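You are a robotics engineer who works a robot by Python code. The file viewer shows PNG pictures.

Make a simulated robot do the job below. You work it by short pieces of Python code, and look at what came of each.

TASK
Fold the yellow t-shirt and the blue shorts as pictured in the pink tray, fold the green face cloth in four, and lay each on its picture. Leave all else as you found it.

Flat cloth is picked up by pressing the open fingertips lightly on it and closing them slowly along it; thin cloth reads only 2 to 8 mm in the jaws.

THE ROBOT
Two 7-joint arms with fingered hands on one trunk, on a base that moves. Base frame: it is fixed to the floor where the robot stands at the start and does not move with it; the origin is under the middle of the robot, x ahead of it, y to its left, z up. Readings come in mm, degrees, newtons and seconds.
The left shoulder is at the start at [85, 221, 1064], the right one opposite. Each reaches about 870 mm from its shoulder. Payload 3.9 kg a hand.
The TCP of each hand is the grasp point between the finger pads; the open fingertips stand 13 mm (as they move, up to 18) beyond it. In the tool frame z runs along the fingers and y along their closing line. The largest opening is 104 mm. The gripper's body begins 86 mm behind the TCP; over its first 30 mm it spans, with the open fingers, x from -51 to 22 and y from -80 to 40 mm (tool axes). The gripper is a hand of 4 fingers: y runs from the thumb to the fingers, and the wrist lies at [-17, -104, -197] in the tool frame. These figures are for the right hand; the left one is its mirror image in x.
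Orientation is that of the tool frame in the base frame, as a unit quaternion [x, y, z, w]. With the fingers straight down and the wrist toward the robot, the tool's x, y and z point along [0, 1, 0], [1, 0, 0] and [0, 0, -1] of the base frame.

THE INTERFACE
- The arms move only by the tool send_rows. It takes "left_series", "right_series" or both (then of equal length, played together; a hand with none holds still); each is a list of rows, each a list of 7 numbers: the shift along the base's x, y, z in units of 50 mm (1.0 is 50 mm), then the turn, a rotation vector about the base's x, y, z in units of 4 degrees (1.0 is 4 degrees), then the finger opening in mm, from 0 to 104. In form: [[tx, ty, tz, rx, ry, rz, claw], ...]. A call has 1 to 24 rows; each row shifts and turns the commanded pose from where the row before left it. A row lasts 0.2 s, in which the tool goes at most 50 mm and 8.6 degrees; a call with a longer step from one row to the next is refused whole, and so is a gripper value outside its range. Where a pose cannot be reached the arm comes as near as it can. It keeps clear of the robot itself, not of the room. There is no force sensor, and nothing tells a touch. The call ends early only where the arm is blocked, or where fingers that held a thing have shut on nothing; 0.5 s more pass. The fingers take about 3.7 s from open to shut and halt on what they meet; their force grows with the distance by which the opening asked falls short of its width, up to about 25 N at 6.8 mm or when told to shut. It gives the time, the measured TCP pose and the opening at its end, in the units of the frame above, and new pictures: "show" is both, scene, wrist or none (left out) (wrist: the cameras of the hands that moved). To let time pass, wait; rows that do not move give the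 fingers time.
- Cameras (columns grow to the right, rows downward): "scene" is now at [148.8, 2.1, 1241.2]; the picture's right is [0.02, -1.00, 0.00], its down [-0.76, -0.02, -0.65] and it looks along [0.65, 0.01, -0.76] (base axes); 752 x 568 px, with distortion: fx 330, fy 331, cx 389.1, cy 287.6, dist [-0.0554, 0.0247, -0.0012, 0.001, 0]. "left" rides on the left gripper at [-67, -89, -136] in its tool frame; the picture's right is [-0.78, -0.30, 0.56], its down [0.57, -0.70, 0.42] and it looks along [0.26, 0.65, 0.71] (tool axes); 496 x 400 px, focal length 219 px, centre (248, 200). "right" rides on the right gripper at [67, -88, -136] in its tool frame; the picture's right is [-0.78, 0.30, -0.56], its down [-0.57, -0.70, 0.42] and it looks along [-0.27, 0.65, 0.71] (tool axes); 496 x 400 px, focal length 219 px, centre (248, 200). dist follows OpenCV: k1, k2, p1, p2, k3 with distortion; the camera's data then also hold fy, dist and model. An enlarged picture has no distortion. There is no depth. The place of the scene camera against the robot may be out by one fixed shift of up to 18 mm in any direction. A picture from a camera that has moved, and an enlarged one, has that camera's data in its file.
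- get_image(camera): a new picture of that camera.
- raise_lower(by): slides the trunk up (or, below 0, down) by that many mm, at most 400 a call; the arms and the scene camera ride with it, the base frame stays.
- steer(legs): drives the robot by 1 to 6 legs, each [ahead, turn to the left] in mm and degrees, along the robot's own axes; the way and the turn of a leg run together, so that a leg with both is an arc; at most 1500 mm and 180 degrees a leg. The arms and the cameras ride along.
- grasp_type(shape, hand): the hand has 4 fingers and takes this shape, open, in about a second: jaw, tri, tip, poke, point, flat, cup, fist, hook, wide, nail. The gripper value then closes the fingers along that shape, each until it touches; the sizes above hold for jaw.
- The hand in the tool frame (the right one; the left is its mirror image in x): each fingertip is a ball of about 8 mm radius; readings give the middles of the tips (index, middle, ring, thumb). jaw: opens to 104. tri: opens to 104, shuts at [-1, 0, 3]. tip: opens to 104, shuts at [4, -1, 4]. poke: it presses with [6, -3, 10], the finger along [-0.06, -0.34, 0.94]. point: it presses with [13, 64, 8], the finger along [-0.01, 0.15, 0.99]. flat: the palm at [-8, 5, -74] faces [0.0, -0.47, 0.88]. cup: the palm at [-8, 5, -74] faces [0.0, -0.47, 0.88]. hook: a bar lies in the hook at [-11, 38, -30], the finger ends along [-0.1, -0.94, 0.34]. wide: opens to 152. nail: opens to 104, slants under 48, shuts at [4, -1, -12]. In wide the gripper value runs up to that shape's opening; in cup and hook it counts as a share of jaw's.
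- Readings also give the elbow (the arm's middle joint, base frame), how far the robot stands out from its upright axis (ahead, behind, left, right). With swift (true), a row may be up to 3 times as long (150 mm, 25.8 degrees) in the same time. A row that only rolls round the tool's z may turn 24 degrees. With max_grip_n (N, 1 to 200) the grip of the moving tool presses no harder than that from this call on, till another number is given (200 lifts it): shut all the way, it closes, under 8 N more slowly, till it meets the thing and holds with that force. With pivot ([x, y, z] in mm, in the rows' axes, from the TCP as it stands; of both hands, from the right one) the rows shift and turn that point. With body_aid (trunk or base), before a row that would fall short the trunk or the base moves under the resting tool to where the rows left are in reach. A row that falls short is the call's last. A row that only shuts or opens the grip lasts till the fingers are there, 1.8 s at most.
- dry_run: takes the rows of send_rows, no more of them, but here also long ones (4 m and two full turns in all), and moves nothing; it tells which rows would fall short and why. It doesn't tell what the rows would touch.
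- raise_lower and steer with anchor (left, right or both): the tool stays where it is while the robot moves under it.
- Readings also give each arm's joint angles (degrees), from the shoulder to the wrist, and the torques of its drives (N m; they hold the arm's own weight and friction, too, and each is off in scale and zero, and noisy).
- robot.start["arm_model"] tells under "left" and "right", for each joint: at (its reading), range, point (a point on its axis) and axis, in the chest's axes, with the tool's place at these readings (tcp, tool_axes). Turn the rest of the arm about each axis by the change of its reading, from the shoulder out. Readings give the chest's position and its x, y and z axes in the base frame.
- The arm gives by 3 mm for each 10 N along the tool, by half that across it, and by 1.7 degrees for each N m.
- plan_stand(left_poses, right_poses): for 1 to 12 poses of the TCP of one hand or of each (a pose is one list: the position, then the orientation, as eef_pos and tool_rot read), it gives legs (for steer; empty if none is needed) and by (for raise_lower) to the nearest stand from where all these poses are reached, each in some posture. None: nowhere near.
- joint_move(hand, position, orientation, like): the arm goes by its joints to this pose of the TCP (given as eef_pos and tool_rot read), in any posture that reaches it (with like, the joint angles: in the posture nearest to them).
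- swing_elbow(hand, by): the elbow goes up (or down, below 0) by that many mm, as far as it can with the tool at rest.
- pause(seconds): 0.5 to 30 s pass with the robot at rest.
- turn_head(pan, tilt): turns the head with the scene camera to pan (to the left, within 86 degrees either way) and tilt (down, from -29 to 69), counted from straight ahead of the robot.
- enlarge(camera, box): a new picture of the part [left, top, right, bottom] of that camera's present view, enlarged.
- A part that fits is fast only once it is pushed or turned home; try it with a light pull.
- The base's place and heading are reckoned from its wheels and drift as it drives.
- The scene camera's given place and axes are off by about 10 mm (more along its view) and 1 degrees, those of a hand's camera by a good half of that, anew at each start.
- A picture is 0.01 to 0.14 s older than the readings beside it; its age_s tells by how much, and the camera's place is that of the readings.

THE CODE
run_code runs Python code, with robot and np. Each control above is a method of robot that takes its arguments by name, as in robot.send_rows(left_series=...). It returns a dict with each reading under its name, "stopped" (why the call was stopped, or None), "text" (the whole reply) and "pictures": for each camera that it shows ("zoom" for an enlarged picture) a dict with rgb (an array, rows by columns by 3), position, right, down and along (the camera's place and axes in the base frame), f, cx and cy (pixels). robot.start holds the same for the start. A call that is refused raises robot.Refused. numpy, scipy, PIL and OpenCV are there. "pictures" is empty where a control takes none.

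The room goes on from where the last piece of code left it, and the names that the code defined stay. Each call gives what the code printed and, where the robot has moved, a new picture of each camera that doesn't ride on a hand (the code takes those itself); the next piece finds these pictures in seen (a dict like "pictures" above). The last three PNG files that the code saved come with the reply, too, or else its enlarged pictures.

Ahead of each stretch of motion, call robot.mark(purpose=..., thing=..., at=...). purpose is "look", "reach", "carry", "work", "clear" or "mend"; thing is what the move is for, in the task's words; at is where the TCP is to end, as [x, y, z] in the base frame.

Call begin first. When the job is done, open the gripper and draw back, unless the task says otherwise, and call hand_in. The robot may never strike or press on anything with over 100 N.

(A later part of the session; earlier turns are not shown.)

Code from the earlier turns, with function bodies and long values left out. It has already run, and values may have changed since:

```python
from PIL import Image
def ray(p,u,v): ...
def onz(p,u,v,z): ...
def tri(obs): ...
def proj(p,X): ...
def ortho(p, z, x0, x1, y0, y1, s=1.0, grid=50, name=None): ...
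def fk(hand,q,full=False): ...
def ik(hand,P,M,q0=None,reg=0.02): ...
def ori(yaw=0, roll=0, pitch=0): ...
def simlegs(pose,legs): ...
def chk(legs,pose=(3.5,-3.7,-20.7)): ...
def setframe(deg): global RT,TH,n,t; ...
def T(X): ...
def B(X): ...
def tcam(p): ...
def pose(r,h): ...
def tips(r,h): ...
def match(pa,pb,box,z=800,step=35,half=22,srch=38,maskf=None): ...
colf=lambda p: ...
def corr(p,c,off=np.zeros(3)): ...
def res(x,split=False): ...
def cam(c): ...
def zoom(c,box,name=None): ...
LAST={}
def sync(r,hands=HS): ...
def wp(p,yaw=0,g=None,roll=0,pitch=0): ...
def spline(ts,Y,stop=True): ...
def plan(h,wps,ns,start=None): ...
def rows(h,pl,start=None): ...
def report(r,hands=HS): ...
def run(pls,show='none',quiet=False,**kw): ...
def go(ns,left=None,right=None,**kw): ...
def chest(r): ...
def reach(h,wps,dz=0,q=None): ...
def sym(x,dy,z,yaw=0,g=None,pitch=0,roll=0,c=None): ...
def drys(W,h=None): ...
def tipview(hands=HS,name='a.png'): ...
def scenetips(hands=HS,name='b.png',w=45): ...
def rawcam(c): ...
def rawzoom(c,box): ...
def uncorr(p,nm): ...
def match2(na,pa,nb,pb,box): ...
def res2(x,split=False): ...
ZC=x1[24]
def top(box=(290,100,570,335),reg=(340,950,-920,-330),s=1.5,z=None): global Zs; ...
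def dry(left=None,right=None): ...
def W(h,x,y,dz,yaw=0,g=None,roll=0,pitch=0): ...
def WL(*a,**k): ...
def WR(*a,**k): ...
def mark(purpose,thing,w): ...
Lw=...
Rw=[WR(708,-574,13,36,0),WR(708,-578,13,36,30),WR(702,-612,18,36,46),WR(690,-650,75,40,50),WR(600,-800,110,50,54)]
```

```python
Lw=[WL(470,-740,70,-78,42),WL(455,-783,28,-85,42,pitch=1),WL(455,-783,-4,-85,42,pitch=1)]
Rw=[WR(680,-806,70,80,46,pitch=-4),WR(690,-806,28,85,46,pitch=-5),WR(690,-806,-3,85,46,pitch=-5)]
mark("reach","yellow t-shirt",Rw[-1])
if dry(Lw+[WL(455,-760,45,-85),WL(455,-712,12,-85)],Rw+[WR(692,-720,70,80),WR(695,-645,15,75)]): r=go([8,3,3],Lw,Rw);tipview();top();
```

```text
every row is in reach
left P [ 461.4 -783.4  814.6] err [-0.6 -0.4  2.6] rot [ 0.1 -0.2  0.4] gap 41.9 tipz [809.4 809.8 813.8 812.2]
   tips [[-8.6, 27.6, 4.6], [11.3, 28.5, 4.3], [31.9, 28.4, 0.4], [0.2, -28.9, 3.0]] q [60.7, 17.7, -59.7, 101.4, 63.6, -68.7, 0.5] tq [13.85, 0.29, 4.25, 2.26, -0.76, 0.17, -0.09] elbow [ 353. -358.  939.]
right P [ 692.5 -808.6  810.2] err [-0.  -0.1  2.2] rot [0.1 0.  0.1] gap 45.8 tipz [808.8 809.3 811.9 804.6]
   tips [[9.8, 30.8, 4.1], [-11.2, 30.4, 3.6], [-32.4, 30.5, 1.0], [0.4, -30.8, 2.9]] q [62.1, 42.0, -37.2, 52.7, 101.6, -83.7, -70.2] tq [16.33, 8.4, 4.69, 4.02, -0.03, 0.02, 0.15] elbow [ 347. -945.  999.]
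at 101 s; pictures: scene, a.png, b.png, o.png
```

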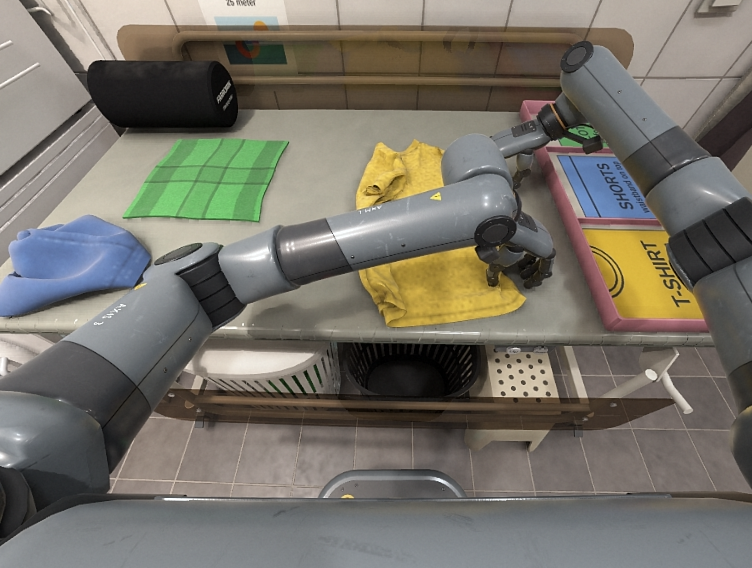

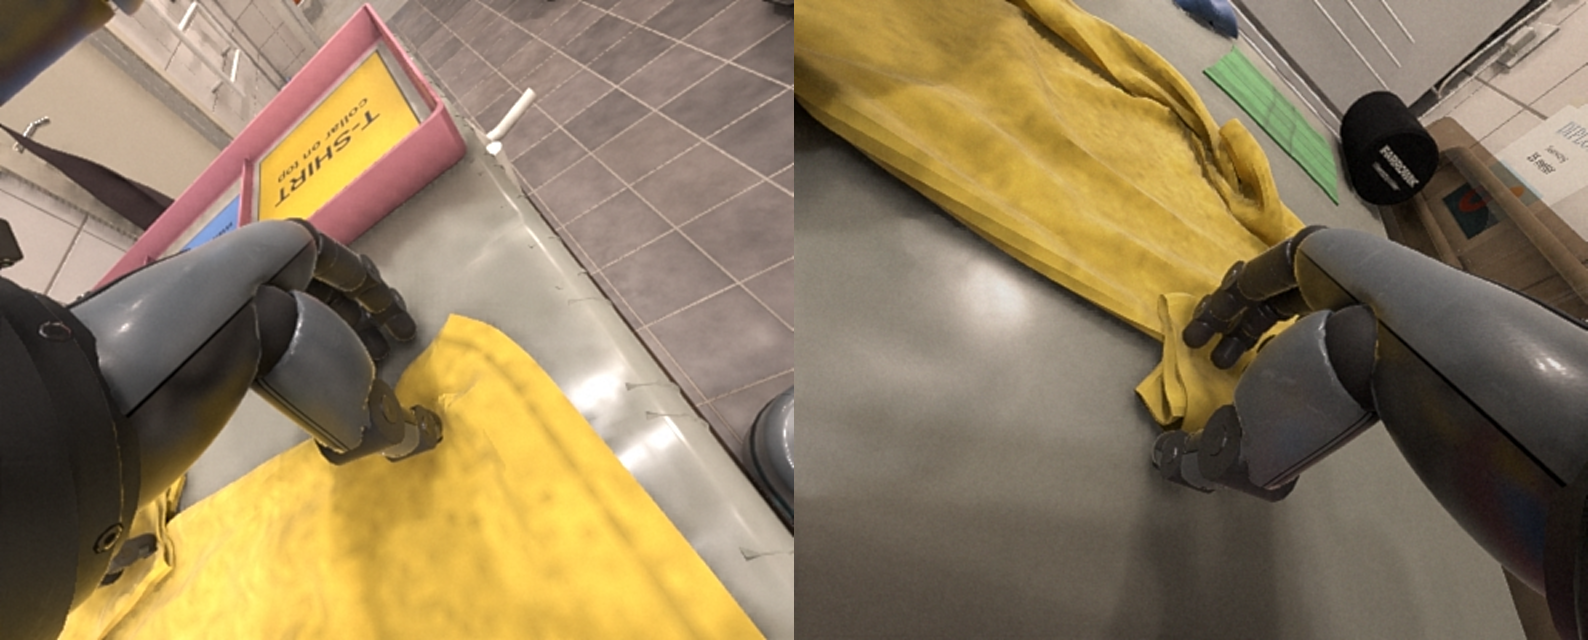

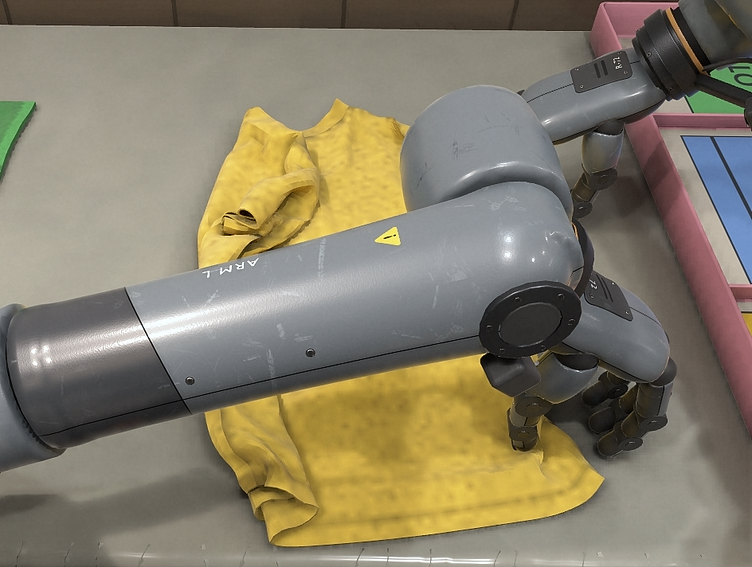

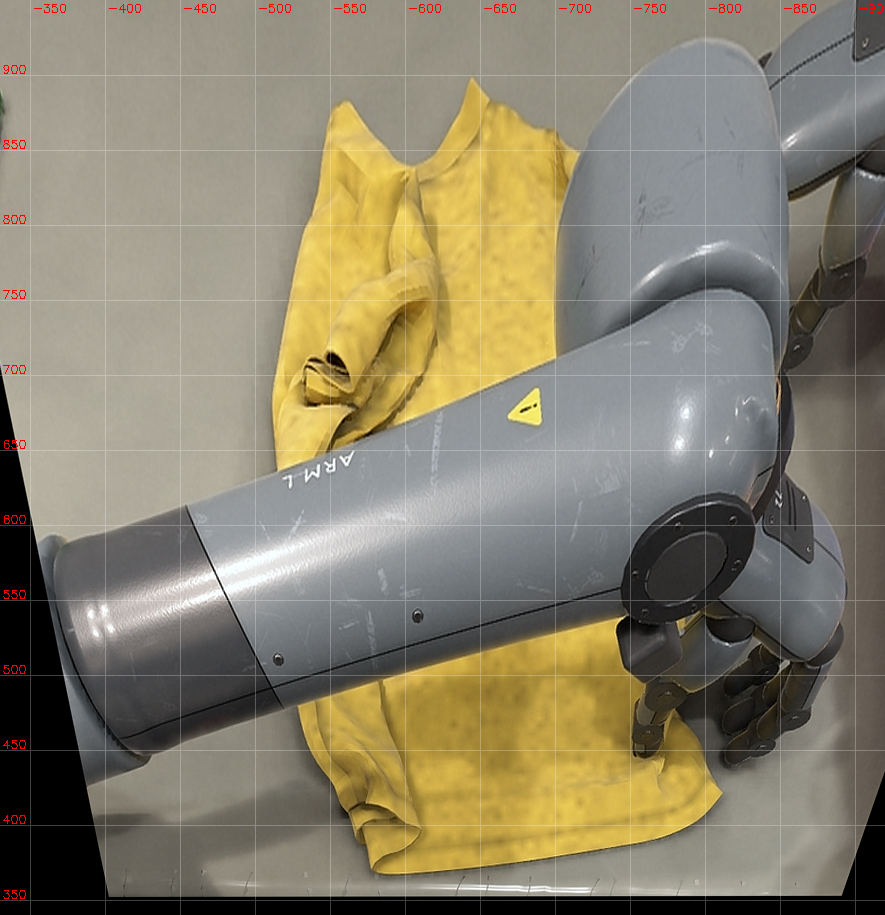

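```python
Lw=[WL(453,-772,-4,-85,0,pitch=1),WL(453,-772,-4,-85,0,pitch=1),WL(453,-752,34,-85,0),WL(453,-728,36,-85,0)]
Rw=[WR(690,-795,-3,85,0,pitch=-3),WR(690,-795,-3,85,0,pitch=-3),WR(691,-758,55,85,0),WR(693,-700,66,82,0)]
mark("work","yellow t-shirt",WR(695,-645,15))
r=go([11,3,3,3],Lw,Rw);tipview();top();
```

```text
left P [ 459.9 -727.7  852. ] err [-0.1  0.3  0. ] rot [ 0.1 -0.  -0. ] gap 6.4 tipz [848.6 848.9 850.9 851.8]
   tips [[-9.1, 11.2, 3.4], [11.2, 12.4, 3.1], [30.4, 5.5, 1.1], [-1.0, -3.2, 0.2]] q [58.2, 26.9, -53.3, 112.0, 68.9, -72.9, -0.6] tq [15.59, 1.0, 6.42, 2.57, -0.93, 0.6, -0.08] elbow [ 347. -308.  945.]
right P [ 695.4 -702.   877.3] err [-0.1  0.5  0.3] rot [-0.2  0.2  0.3] gap 7.6 tipz [873.6 873.1 876.5 877.7]
   tips [[8.5, 12.9, 3.7], [-11.5, 14.5, 4.1], [-29.7, 8.1, 0.7], [0.6, -2.2, -0.4]] q [69.7, 38.0, -42.3, 63.1, 96.0, -81.0, -49.2] tq [18.19, 8.29, 7.4, 4.12, -0.06, 0.36, 0.12] elbow [ 366. -915. 1024.]
at 106 s; pictures: scene, a.png, b.png, o.png
```

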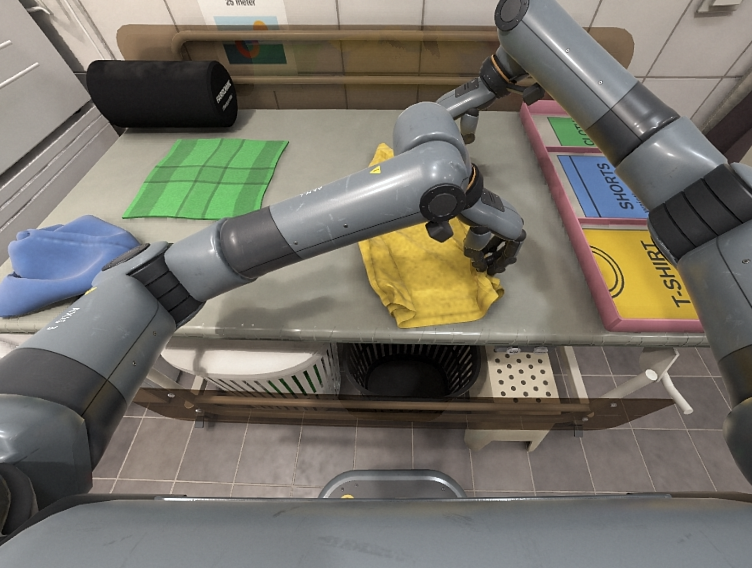

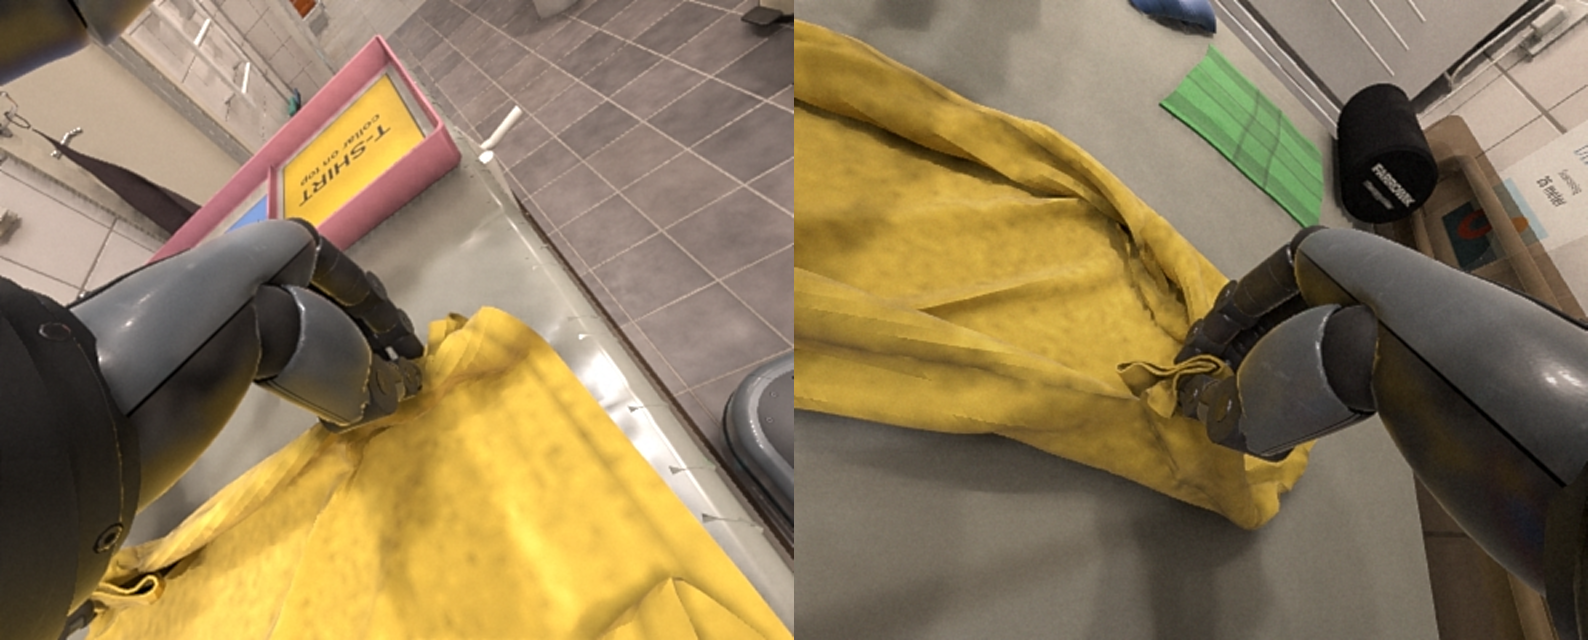

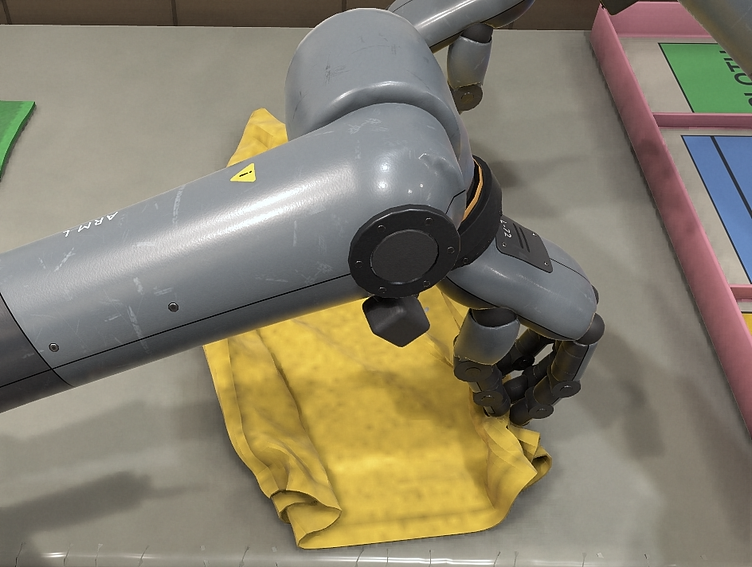

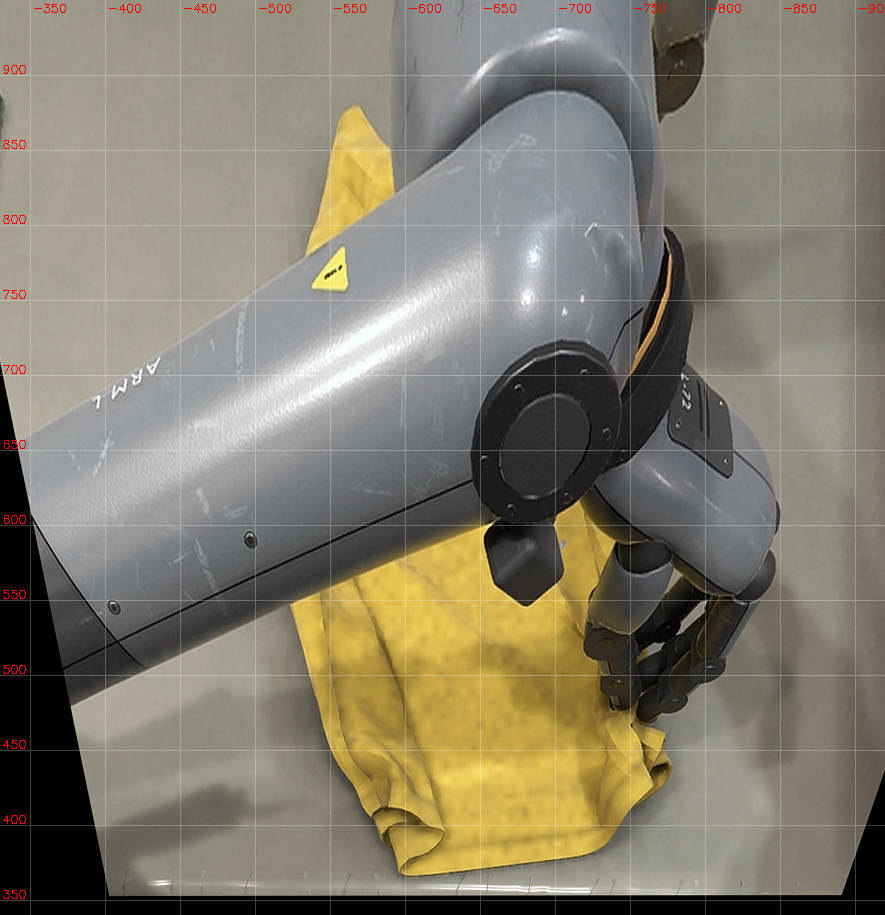

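```python
a=ortho(LAST['right'],ZC,350,950,-880,-440,s=1.3,grid=50);b=ortho(LAST['left'],ZC,350,950,-880,-440,s=1.3,grid=50)
Image.fromarray(np.hstack([a,b])).save('o.png')
```

```text
at 106 s; pictures: o.png
```

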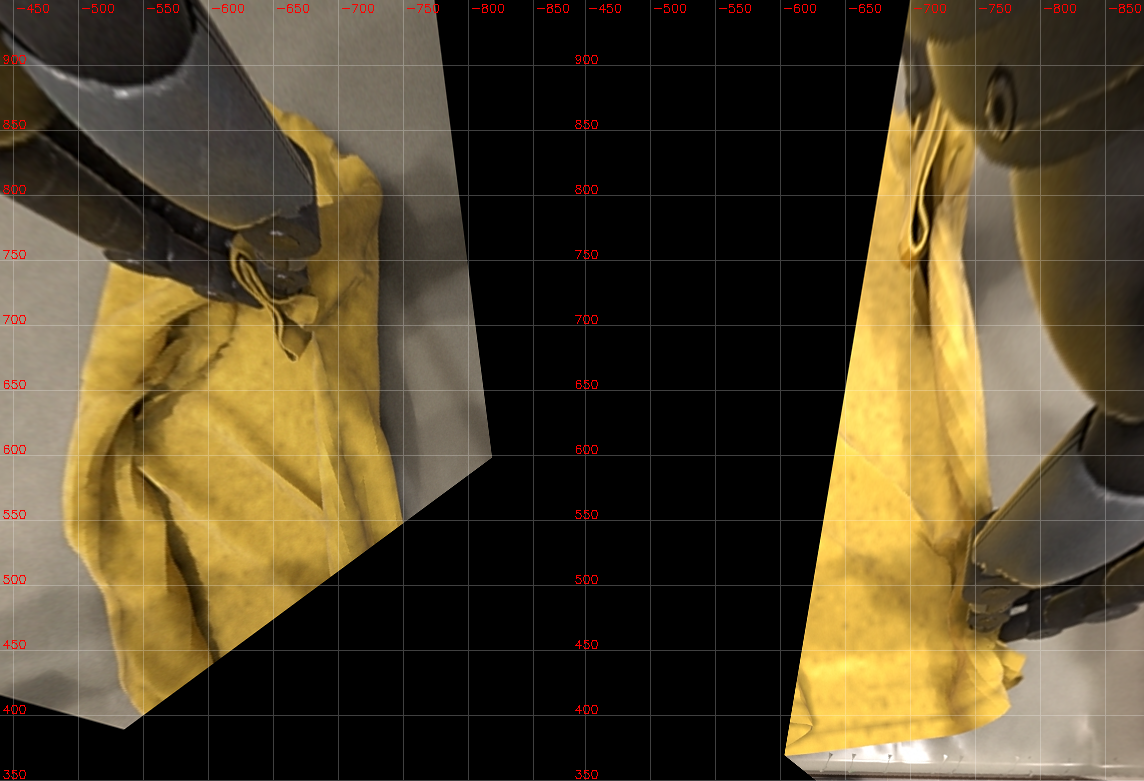

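```python
Lw=[WL(454,-708,30,-85,0),WL(455,-696,12,-85,0),WL(455,-692,13,-85,34),WL(458,-680,65,-80,46),WL(560,-480,120,-35,40)]
Rw=[WR(695,-660,45,80,0),WR(697,-636,16,78,0),WR(697,-630,17,78,34),WR(690,-625,75,74,46),WR(600,-800,120,45,50)]
if dry(Lw,Rw): r=go([2,2,7,3,8],Lw,Rw,quiet=True);tipview();top();
```

```text
every row is in reach
at 112 s; pictures: scene, a.png, b.png, o.png
```

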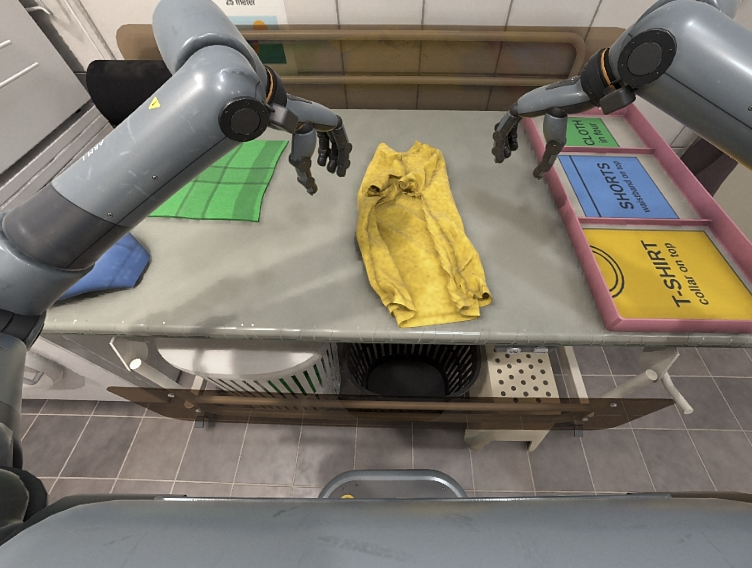

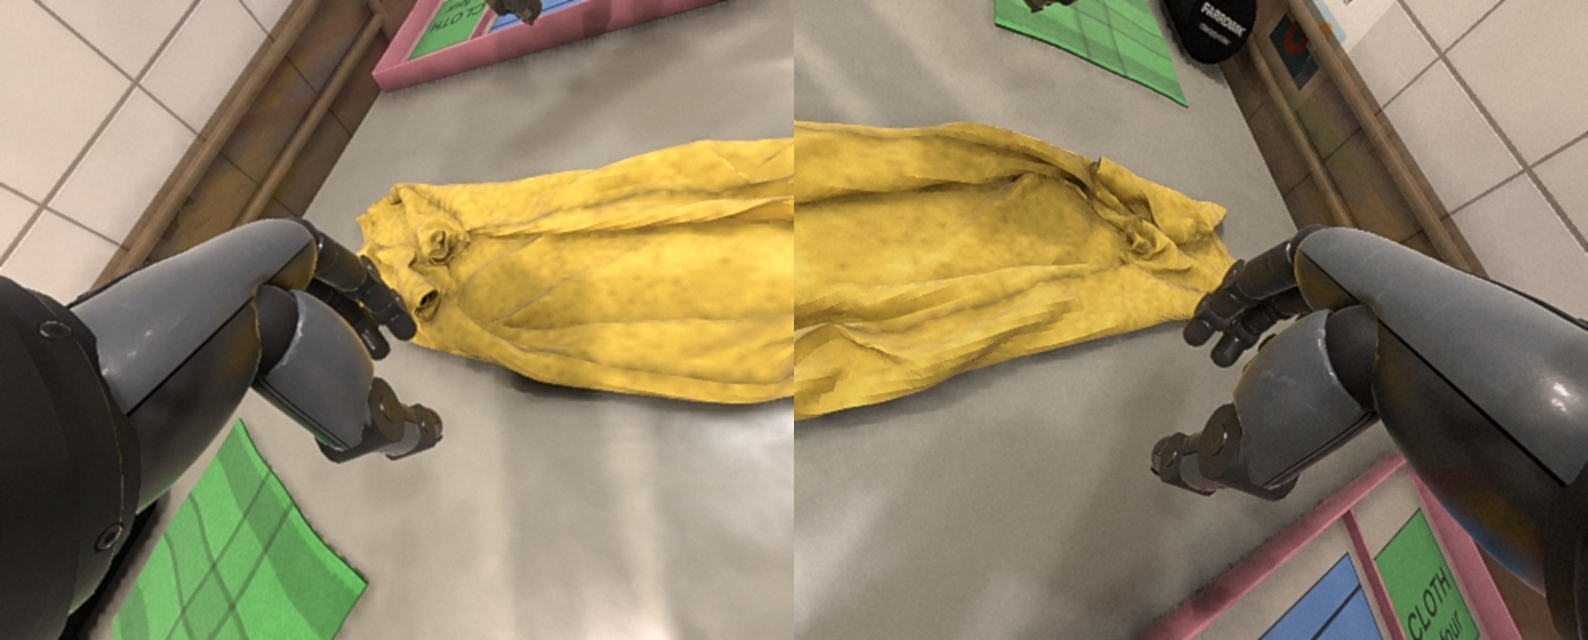

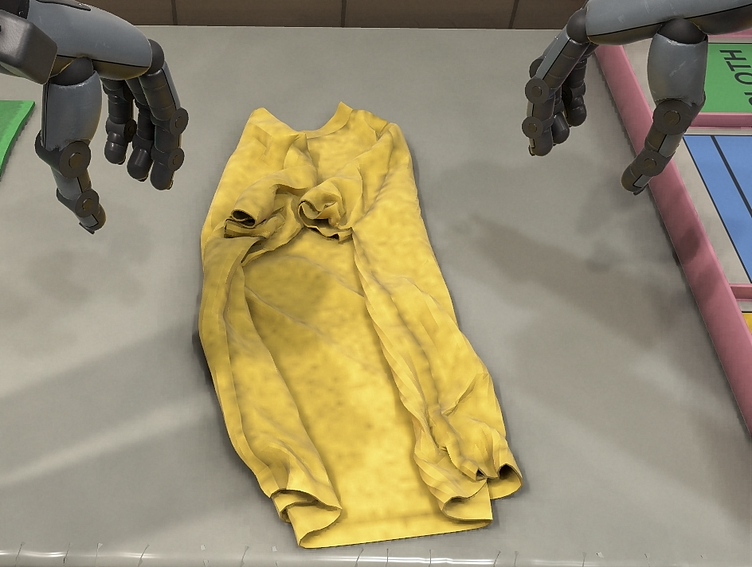

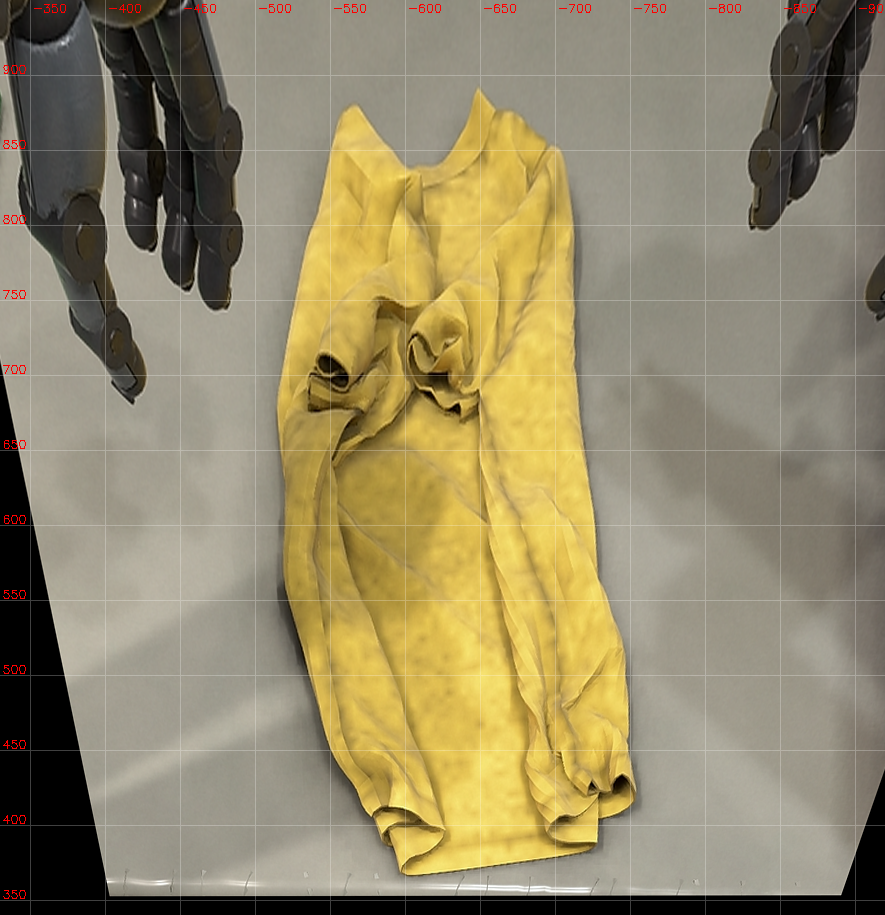

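```python
Lw=[WL(822,-570,45,-22,6,pitch=-16),WL(828,-570,1,-22,6,pitch=-16)]
Rw=[WR(822,-684,45,22,6,pitch=-16),WR(828,-684,0,22,6,pitch=-16)]
mark("work","yellow t-shirt",Lw[-1])
if dry(Lw+[WL(828,-532,1,-22,6,pitch=-16)],Rw+[WR(828,-690,0,22,6,pitch=-16)]): r=go([10,4],Lw,Rw);tipview();top();
```

```text
every row is in reach
left P [ 834.4 -570.6  822.6] err [-0.6 -0.6  5.6] rot [ 0.3 -0.2 -0.2] gap 6.2 tipz [822.2 821.5 824.8 817.6]
   tips [[-7.5, 11.9, 3.8], [10.7, 11.2, 4.5], [29.5, 10.5, 0.9], [0.3, -9.4, 2.5]] q [68.1, 16.2, -48.6, 45.3, 42.8, -39.3, 19.9] tq [15.89, 2.9, 2.2, 1.7, -0.3, -0.29, -0.12] elbow [ 370. -374.  977.]
right P [ 830.8 -686.4  811.8] err [0.3 0.1 0.8] rot [-0.2  0.1  0.2] gap 5.6 tipz [810.6 811.2 814.  805.7]
   tips [[8.0, 11.5, 4.5], [-11.0, 11.1, 3.8], [-30.1, 11.4, 1.0], [0.7, -12.5, 2.8]] q [63.9, 28.3, -52.5, 55.2, 49.9, -38.0, 18.9] tq [18.22, 6.34, 5.57, 3.39, -0.83, 0.49, 0.1] elbow [ 364. -877.  973.]
at 116 s; pictures: scene, a.png, b.png, o.png
```

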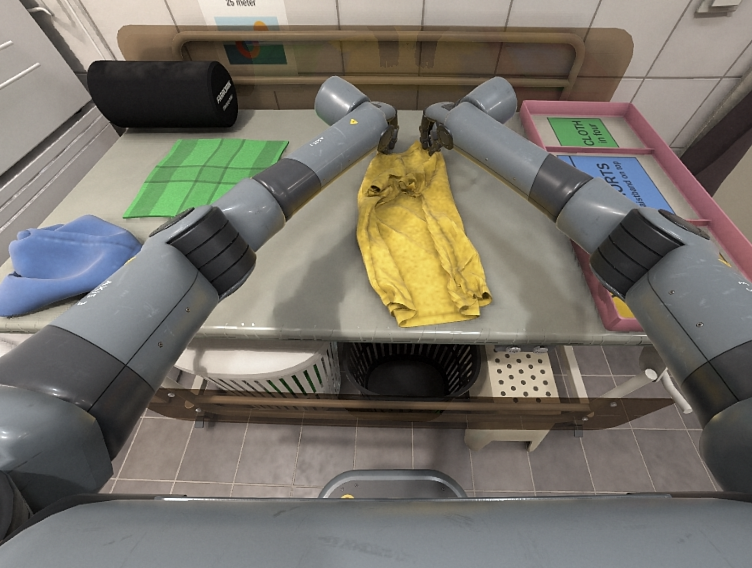

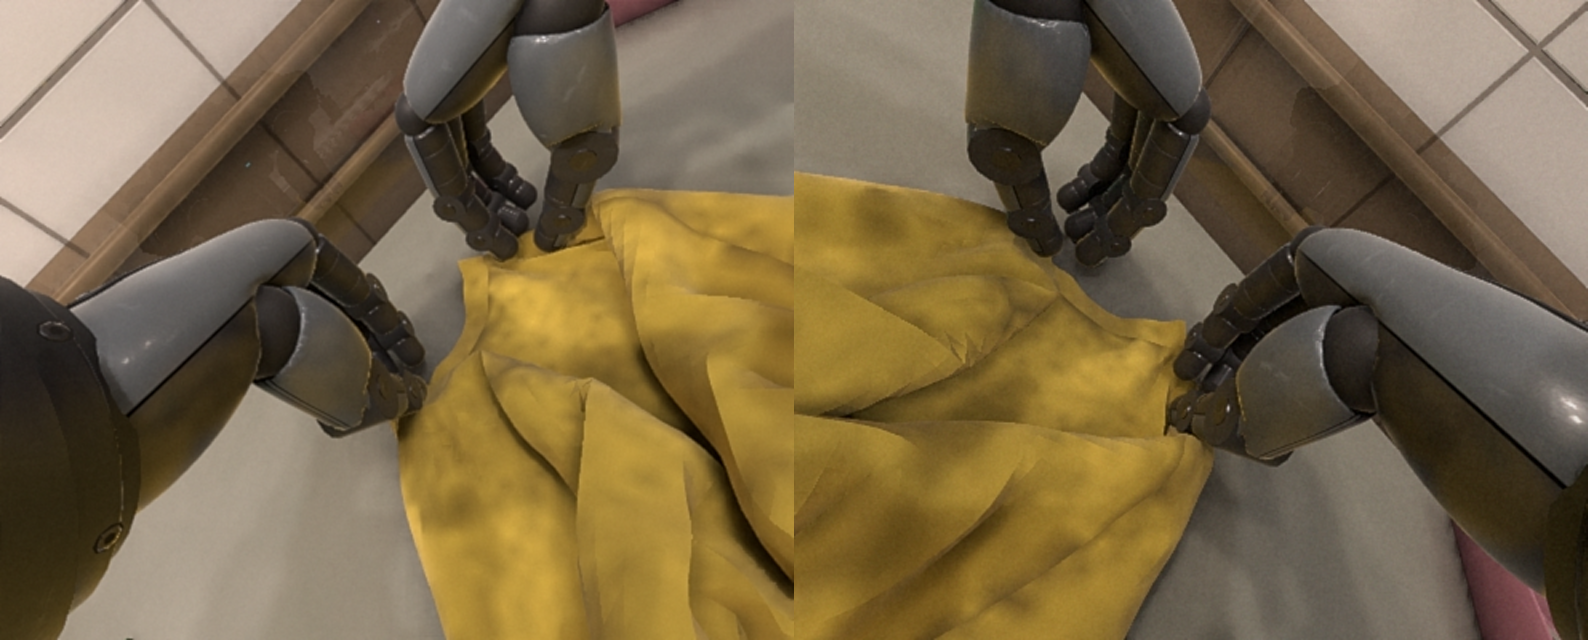

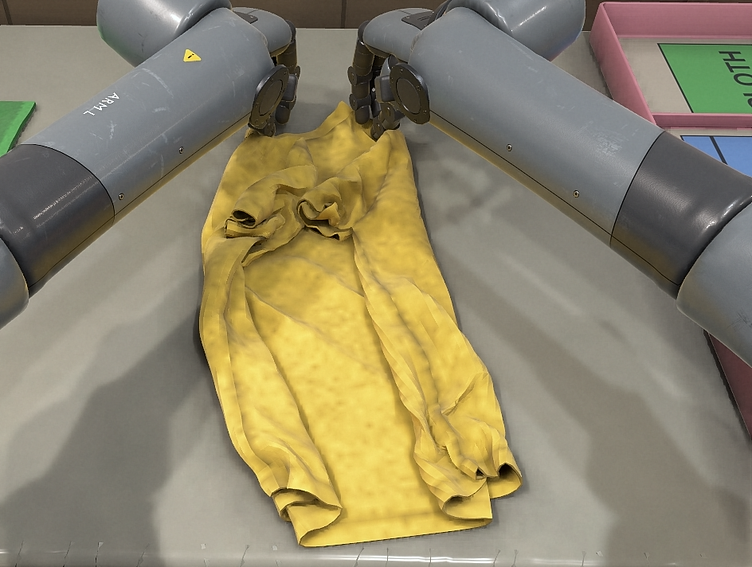

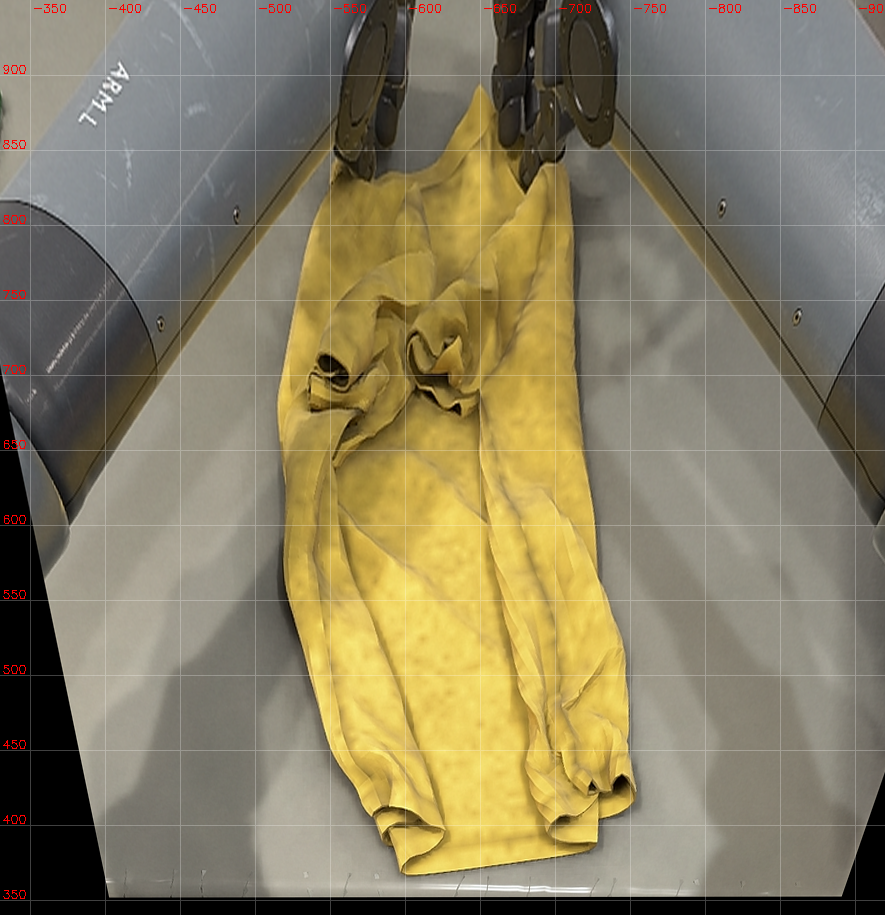

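```python
Lw=[WL(828,-566,4,-22,6,pitch=-16),WL(828,-531,3,-22,6,pitch=-16),WL(820,-528,50,-24,14,pitch=-14),WL(470,-560,80,-38,56,pitch=-2)]
Rw=[WR(828,-684,-2,22,6,pitch=-16),WR(828,-689,-2,22,6,pitch=-16),WR(820,-695,50,24,14,pitch=-14),WR(480,-745,80,42,56,pitch=-2)]
mark("work","yellow t-shirt",Lw[1])
if dry(Lw,Rw): r=go([1,5,3,11],Lw,Rw,quiet=True);tipview();top();
```

```text
every row is in reach
at 121 s; pictures: scene, a.png, b.png, o.png
```

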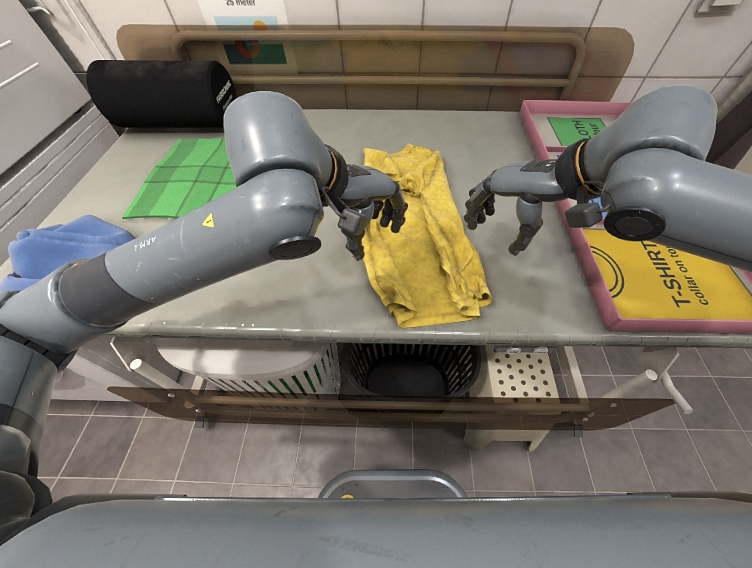

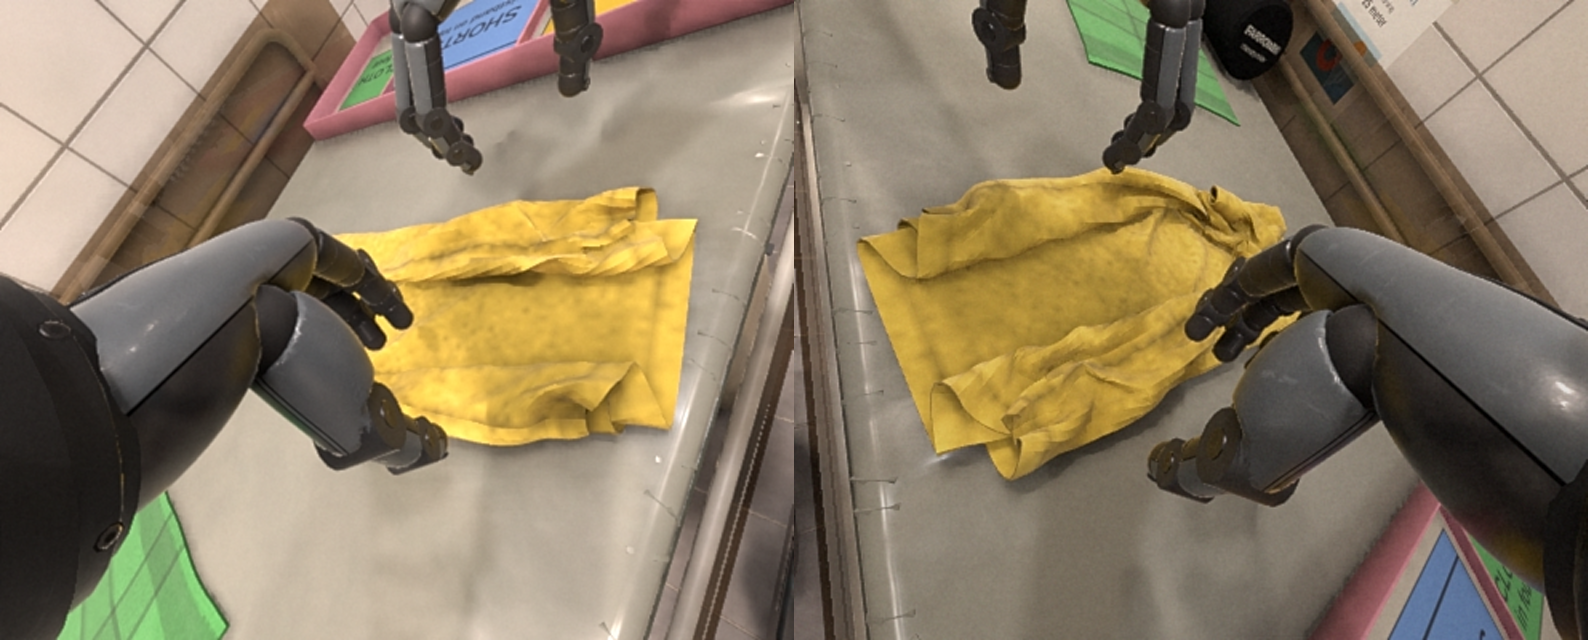

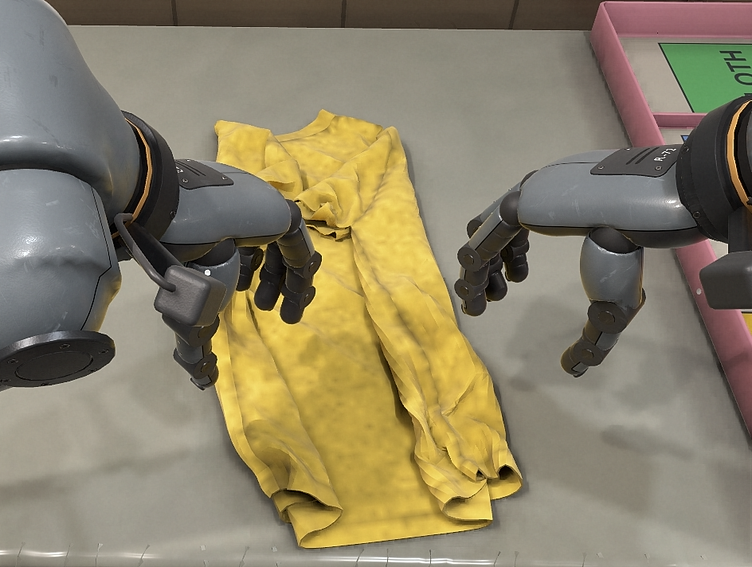

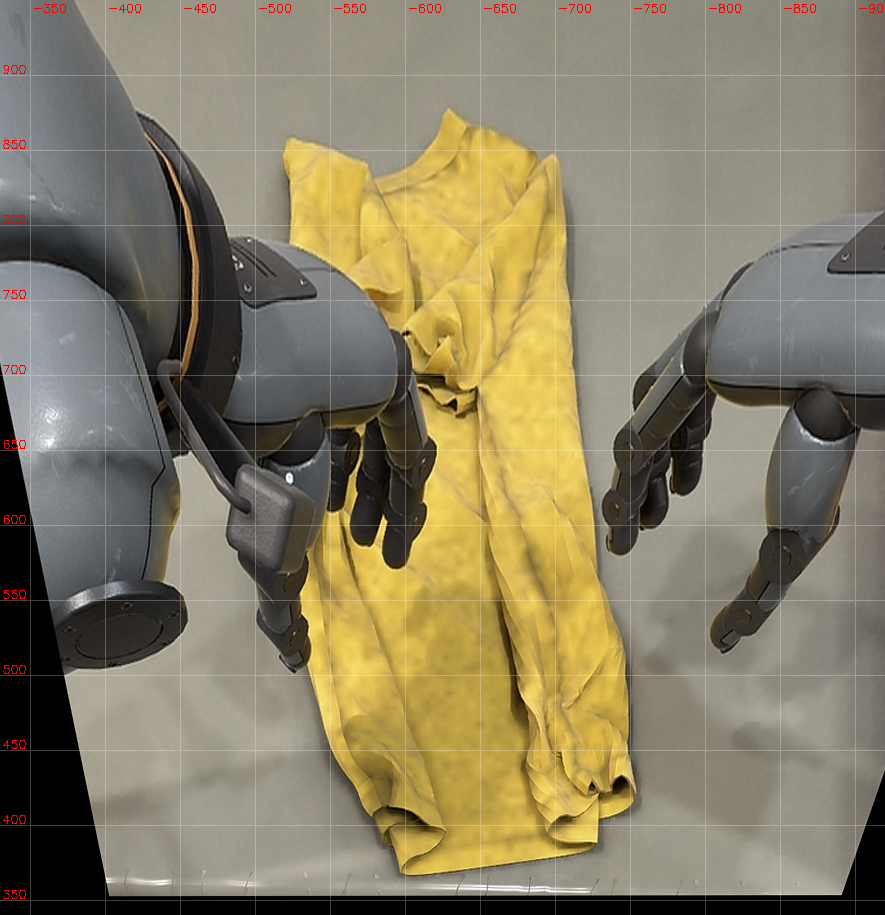

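```python
Lw=[WL(400,-594,35,-32,52,pitch=-3),WL(398,-595,-3,-32,52,pitch=-4)]
Rw=[WR(416,-730,35,38,52,pitch=-3),WR(414,-728,-3,38,52,pitch=-4)]
La=[WL(450,-588,70,-32),WL(600,-574,150,-30),WL(730,-560,95,-28,pitch=-8),WL(788,-554,35,-25,pitch=-12)]
Ra=[WR(462,-720,70,38),WR(610,-704,150,32),WR(740,-690,95,28,pitch=-8),WR(796,-684,35,25,pitch=-12)]
mark("reach","yellow t-shirt",Rw[-1])
if dry(Lw+La,Rw+Ra): r=go([4,3],Lw,Rw);tipview();top();
```

```text
right hand would fall short: row 1, 2 (row 1: joint 4, 6 at its end (1 is at the shoulder); short by 19.0 mm and 1.0 degrees; another posture of the arm reaches the last pose; with body_aid the robot looks for a place from which the rows are in reach)
at 121 s; pictures: scene
```

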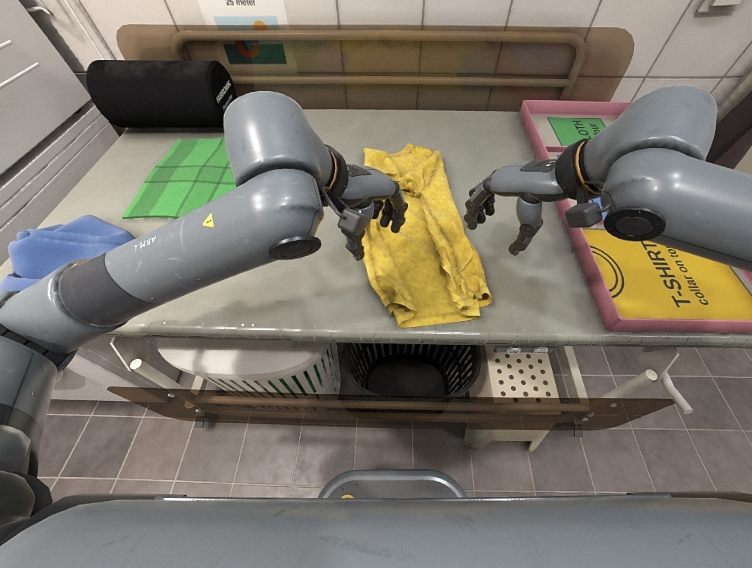

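```python
for yw,x in [(48,420),(55,420),(62,420)]:
    Rw=[WR(x+4,-730,35,yw,52,pitch=-3),WR(x,-728,-3,yw,52,pitch=-4)]
    Ra=[WR(470,-720,70,yw-4),WR(612,-704,150,40),WR(740,-690,95,34,pitch=-8),WR(796,-684,35,30,pitch=-12)]
    if dry(Lw+La,Rw+Ra):
        print(yw);r=go([4,3],Lw,Rw);tipview();top();break
```

```text
every row is in reach
48
left P [ 403.9 -595.4  814.5] err [-1.1 -0.4  1.5] rot [ 0.2 -0.   0.1] gap 52.6 tipz [813.  812.8 815.6 808.3]
   tips [[-10.1, 34.5, 3.8], [11.0, 34.5, 4.1], [31.8, 33.7, 1.3], [-0.3, -35.1, 3.8]] q [17.2, 28.7, -50.8, 142.3, 9.8, -92.0, 37.0] tq [6.98, 0.08, 2.13, 4.64, -0.94, 0.39, -0.09] elbow [ 183. -258.  812.]
right P [ 421.6 -730.6  811.2] err [-0.9 -0.1  3.2] rot [-0.3  0.2  0.1] gap 51.9 tipz [809.1 808.8 811.9 806.3]
   tips [[10.2, 33.7, 4.2], [-10.7, 34.9, 4.6], [-32.5, 33.9, 1.5], [0.6, -36.1, 2.6]] q [-2.3, 0.0, -9.6, 143.8, 24.9, -106.4, -24.2] tq [4.19, -0.08, -0.59, 3.61, -0.09, -0.2, 0.09] elbow [  96. -813.  768.]
at 125 s; pictures: scene, a.png, b.png, o.png
```

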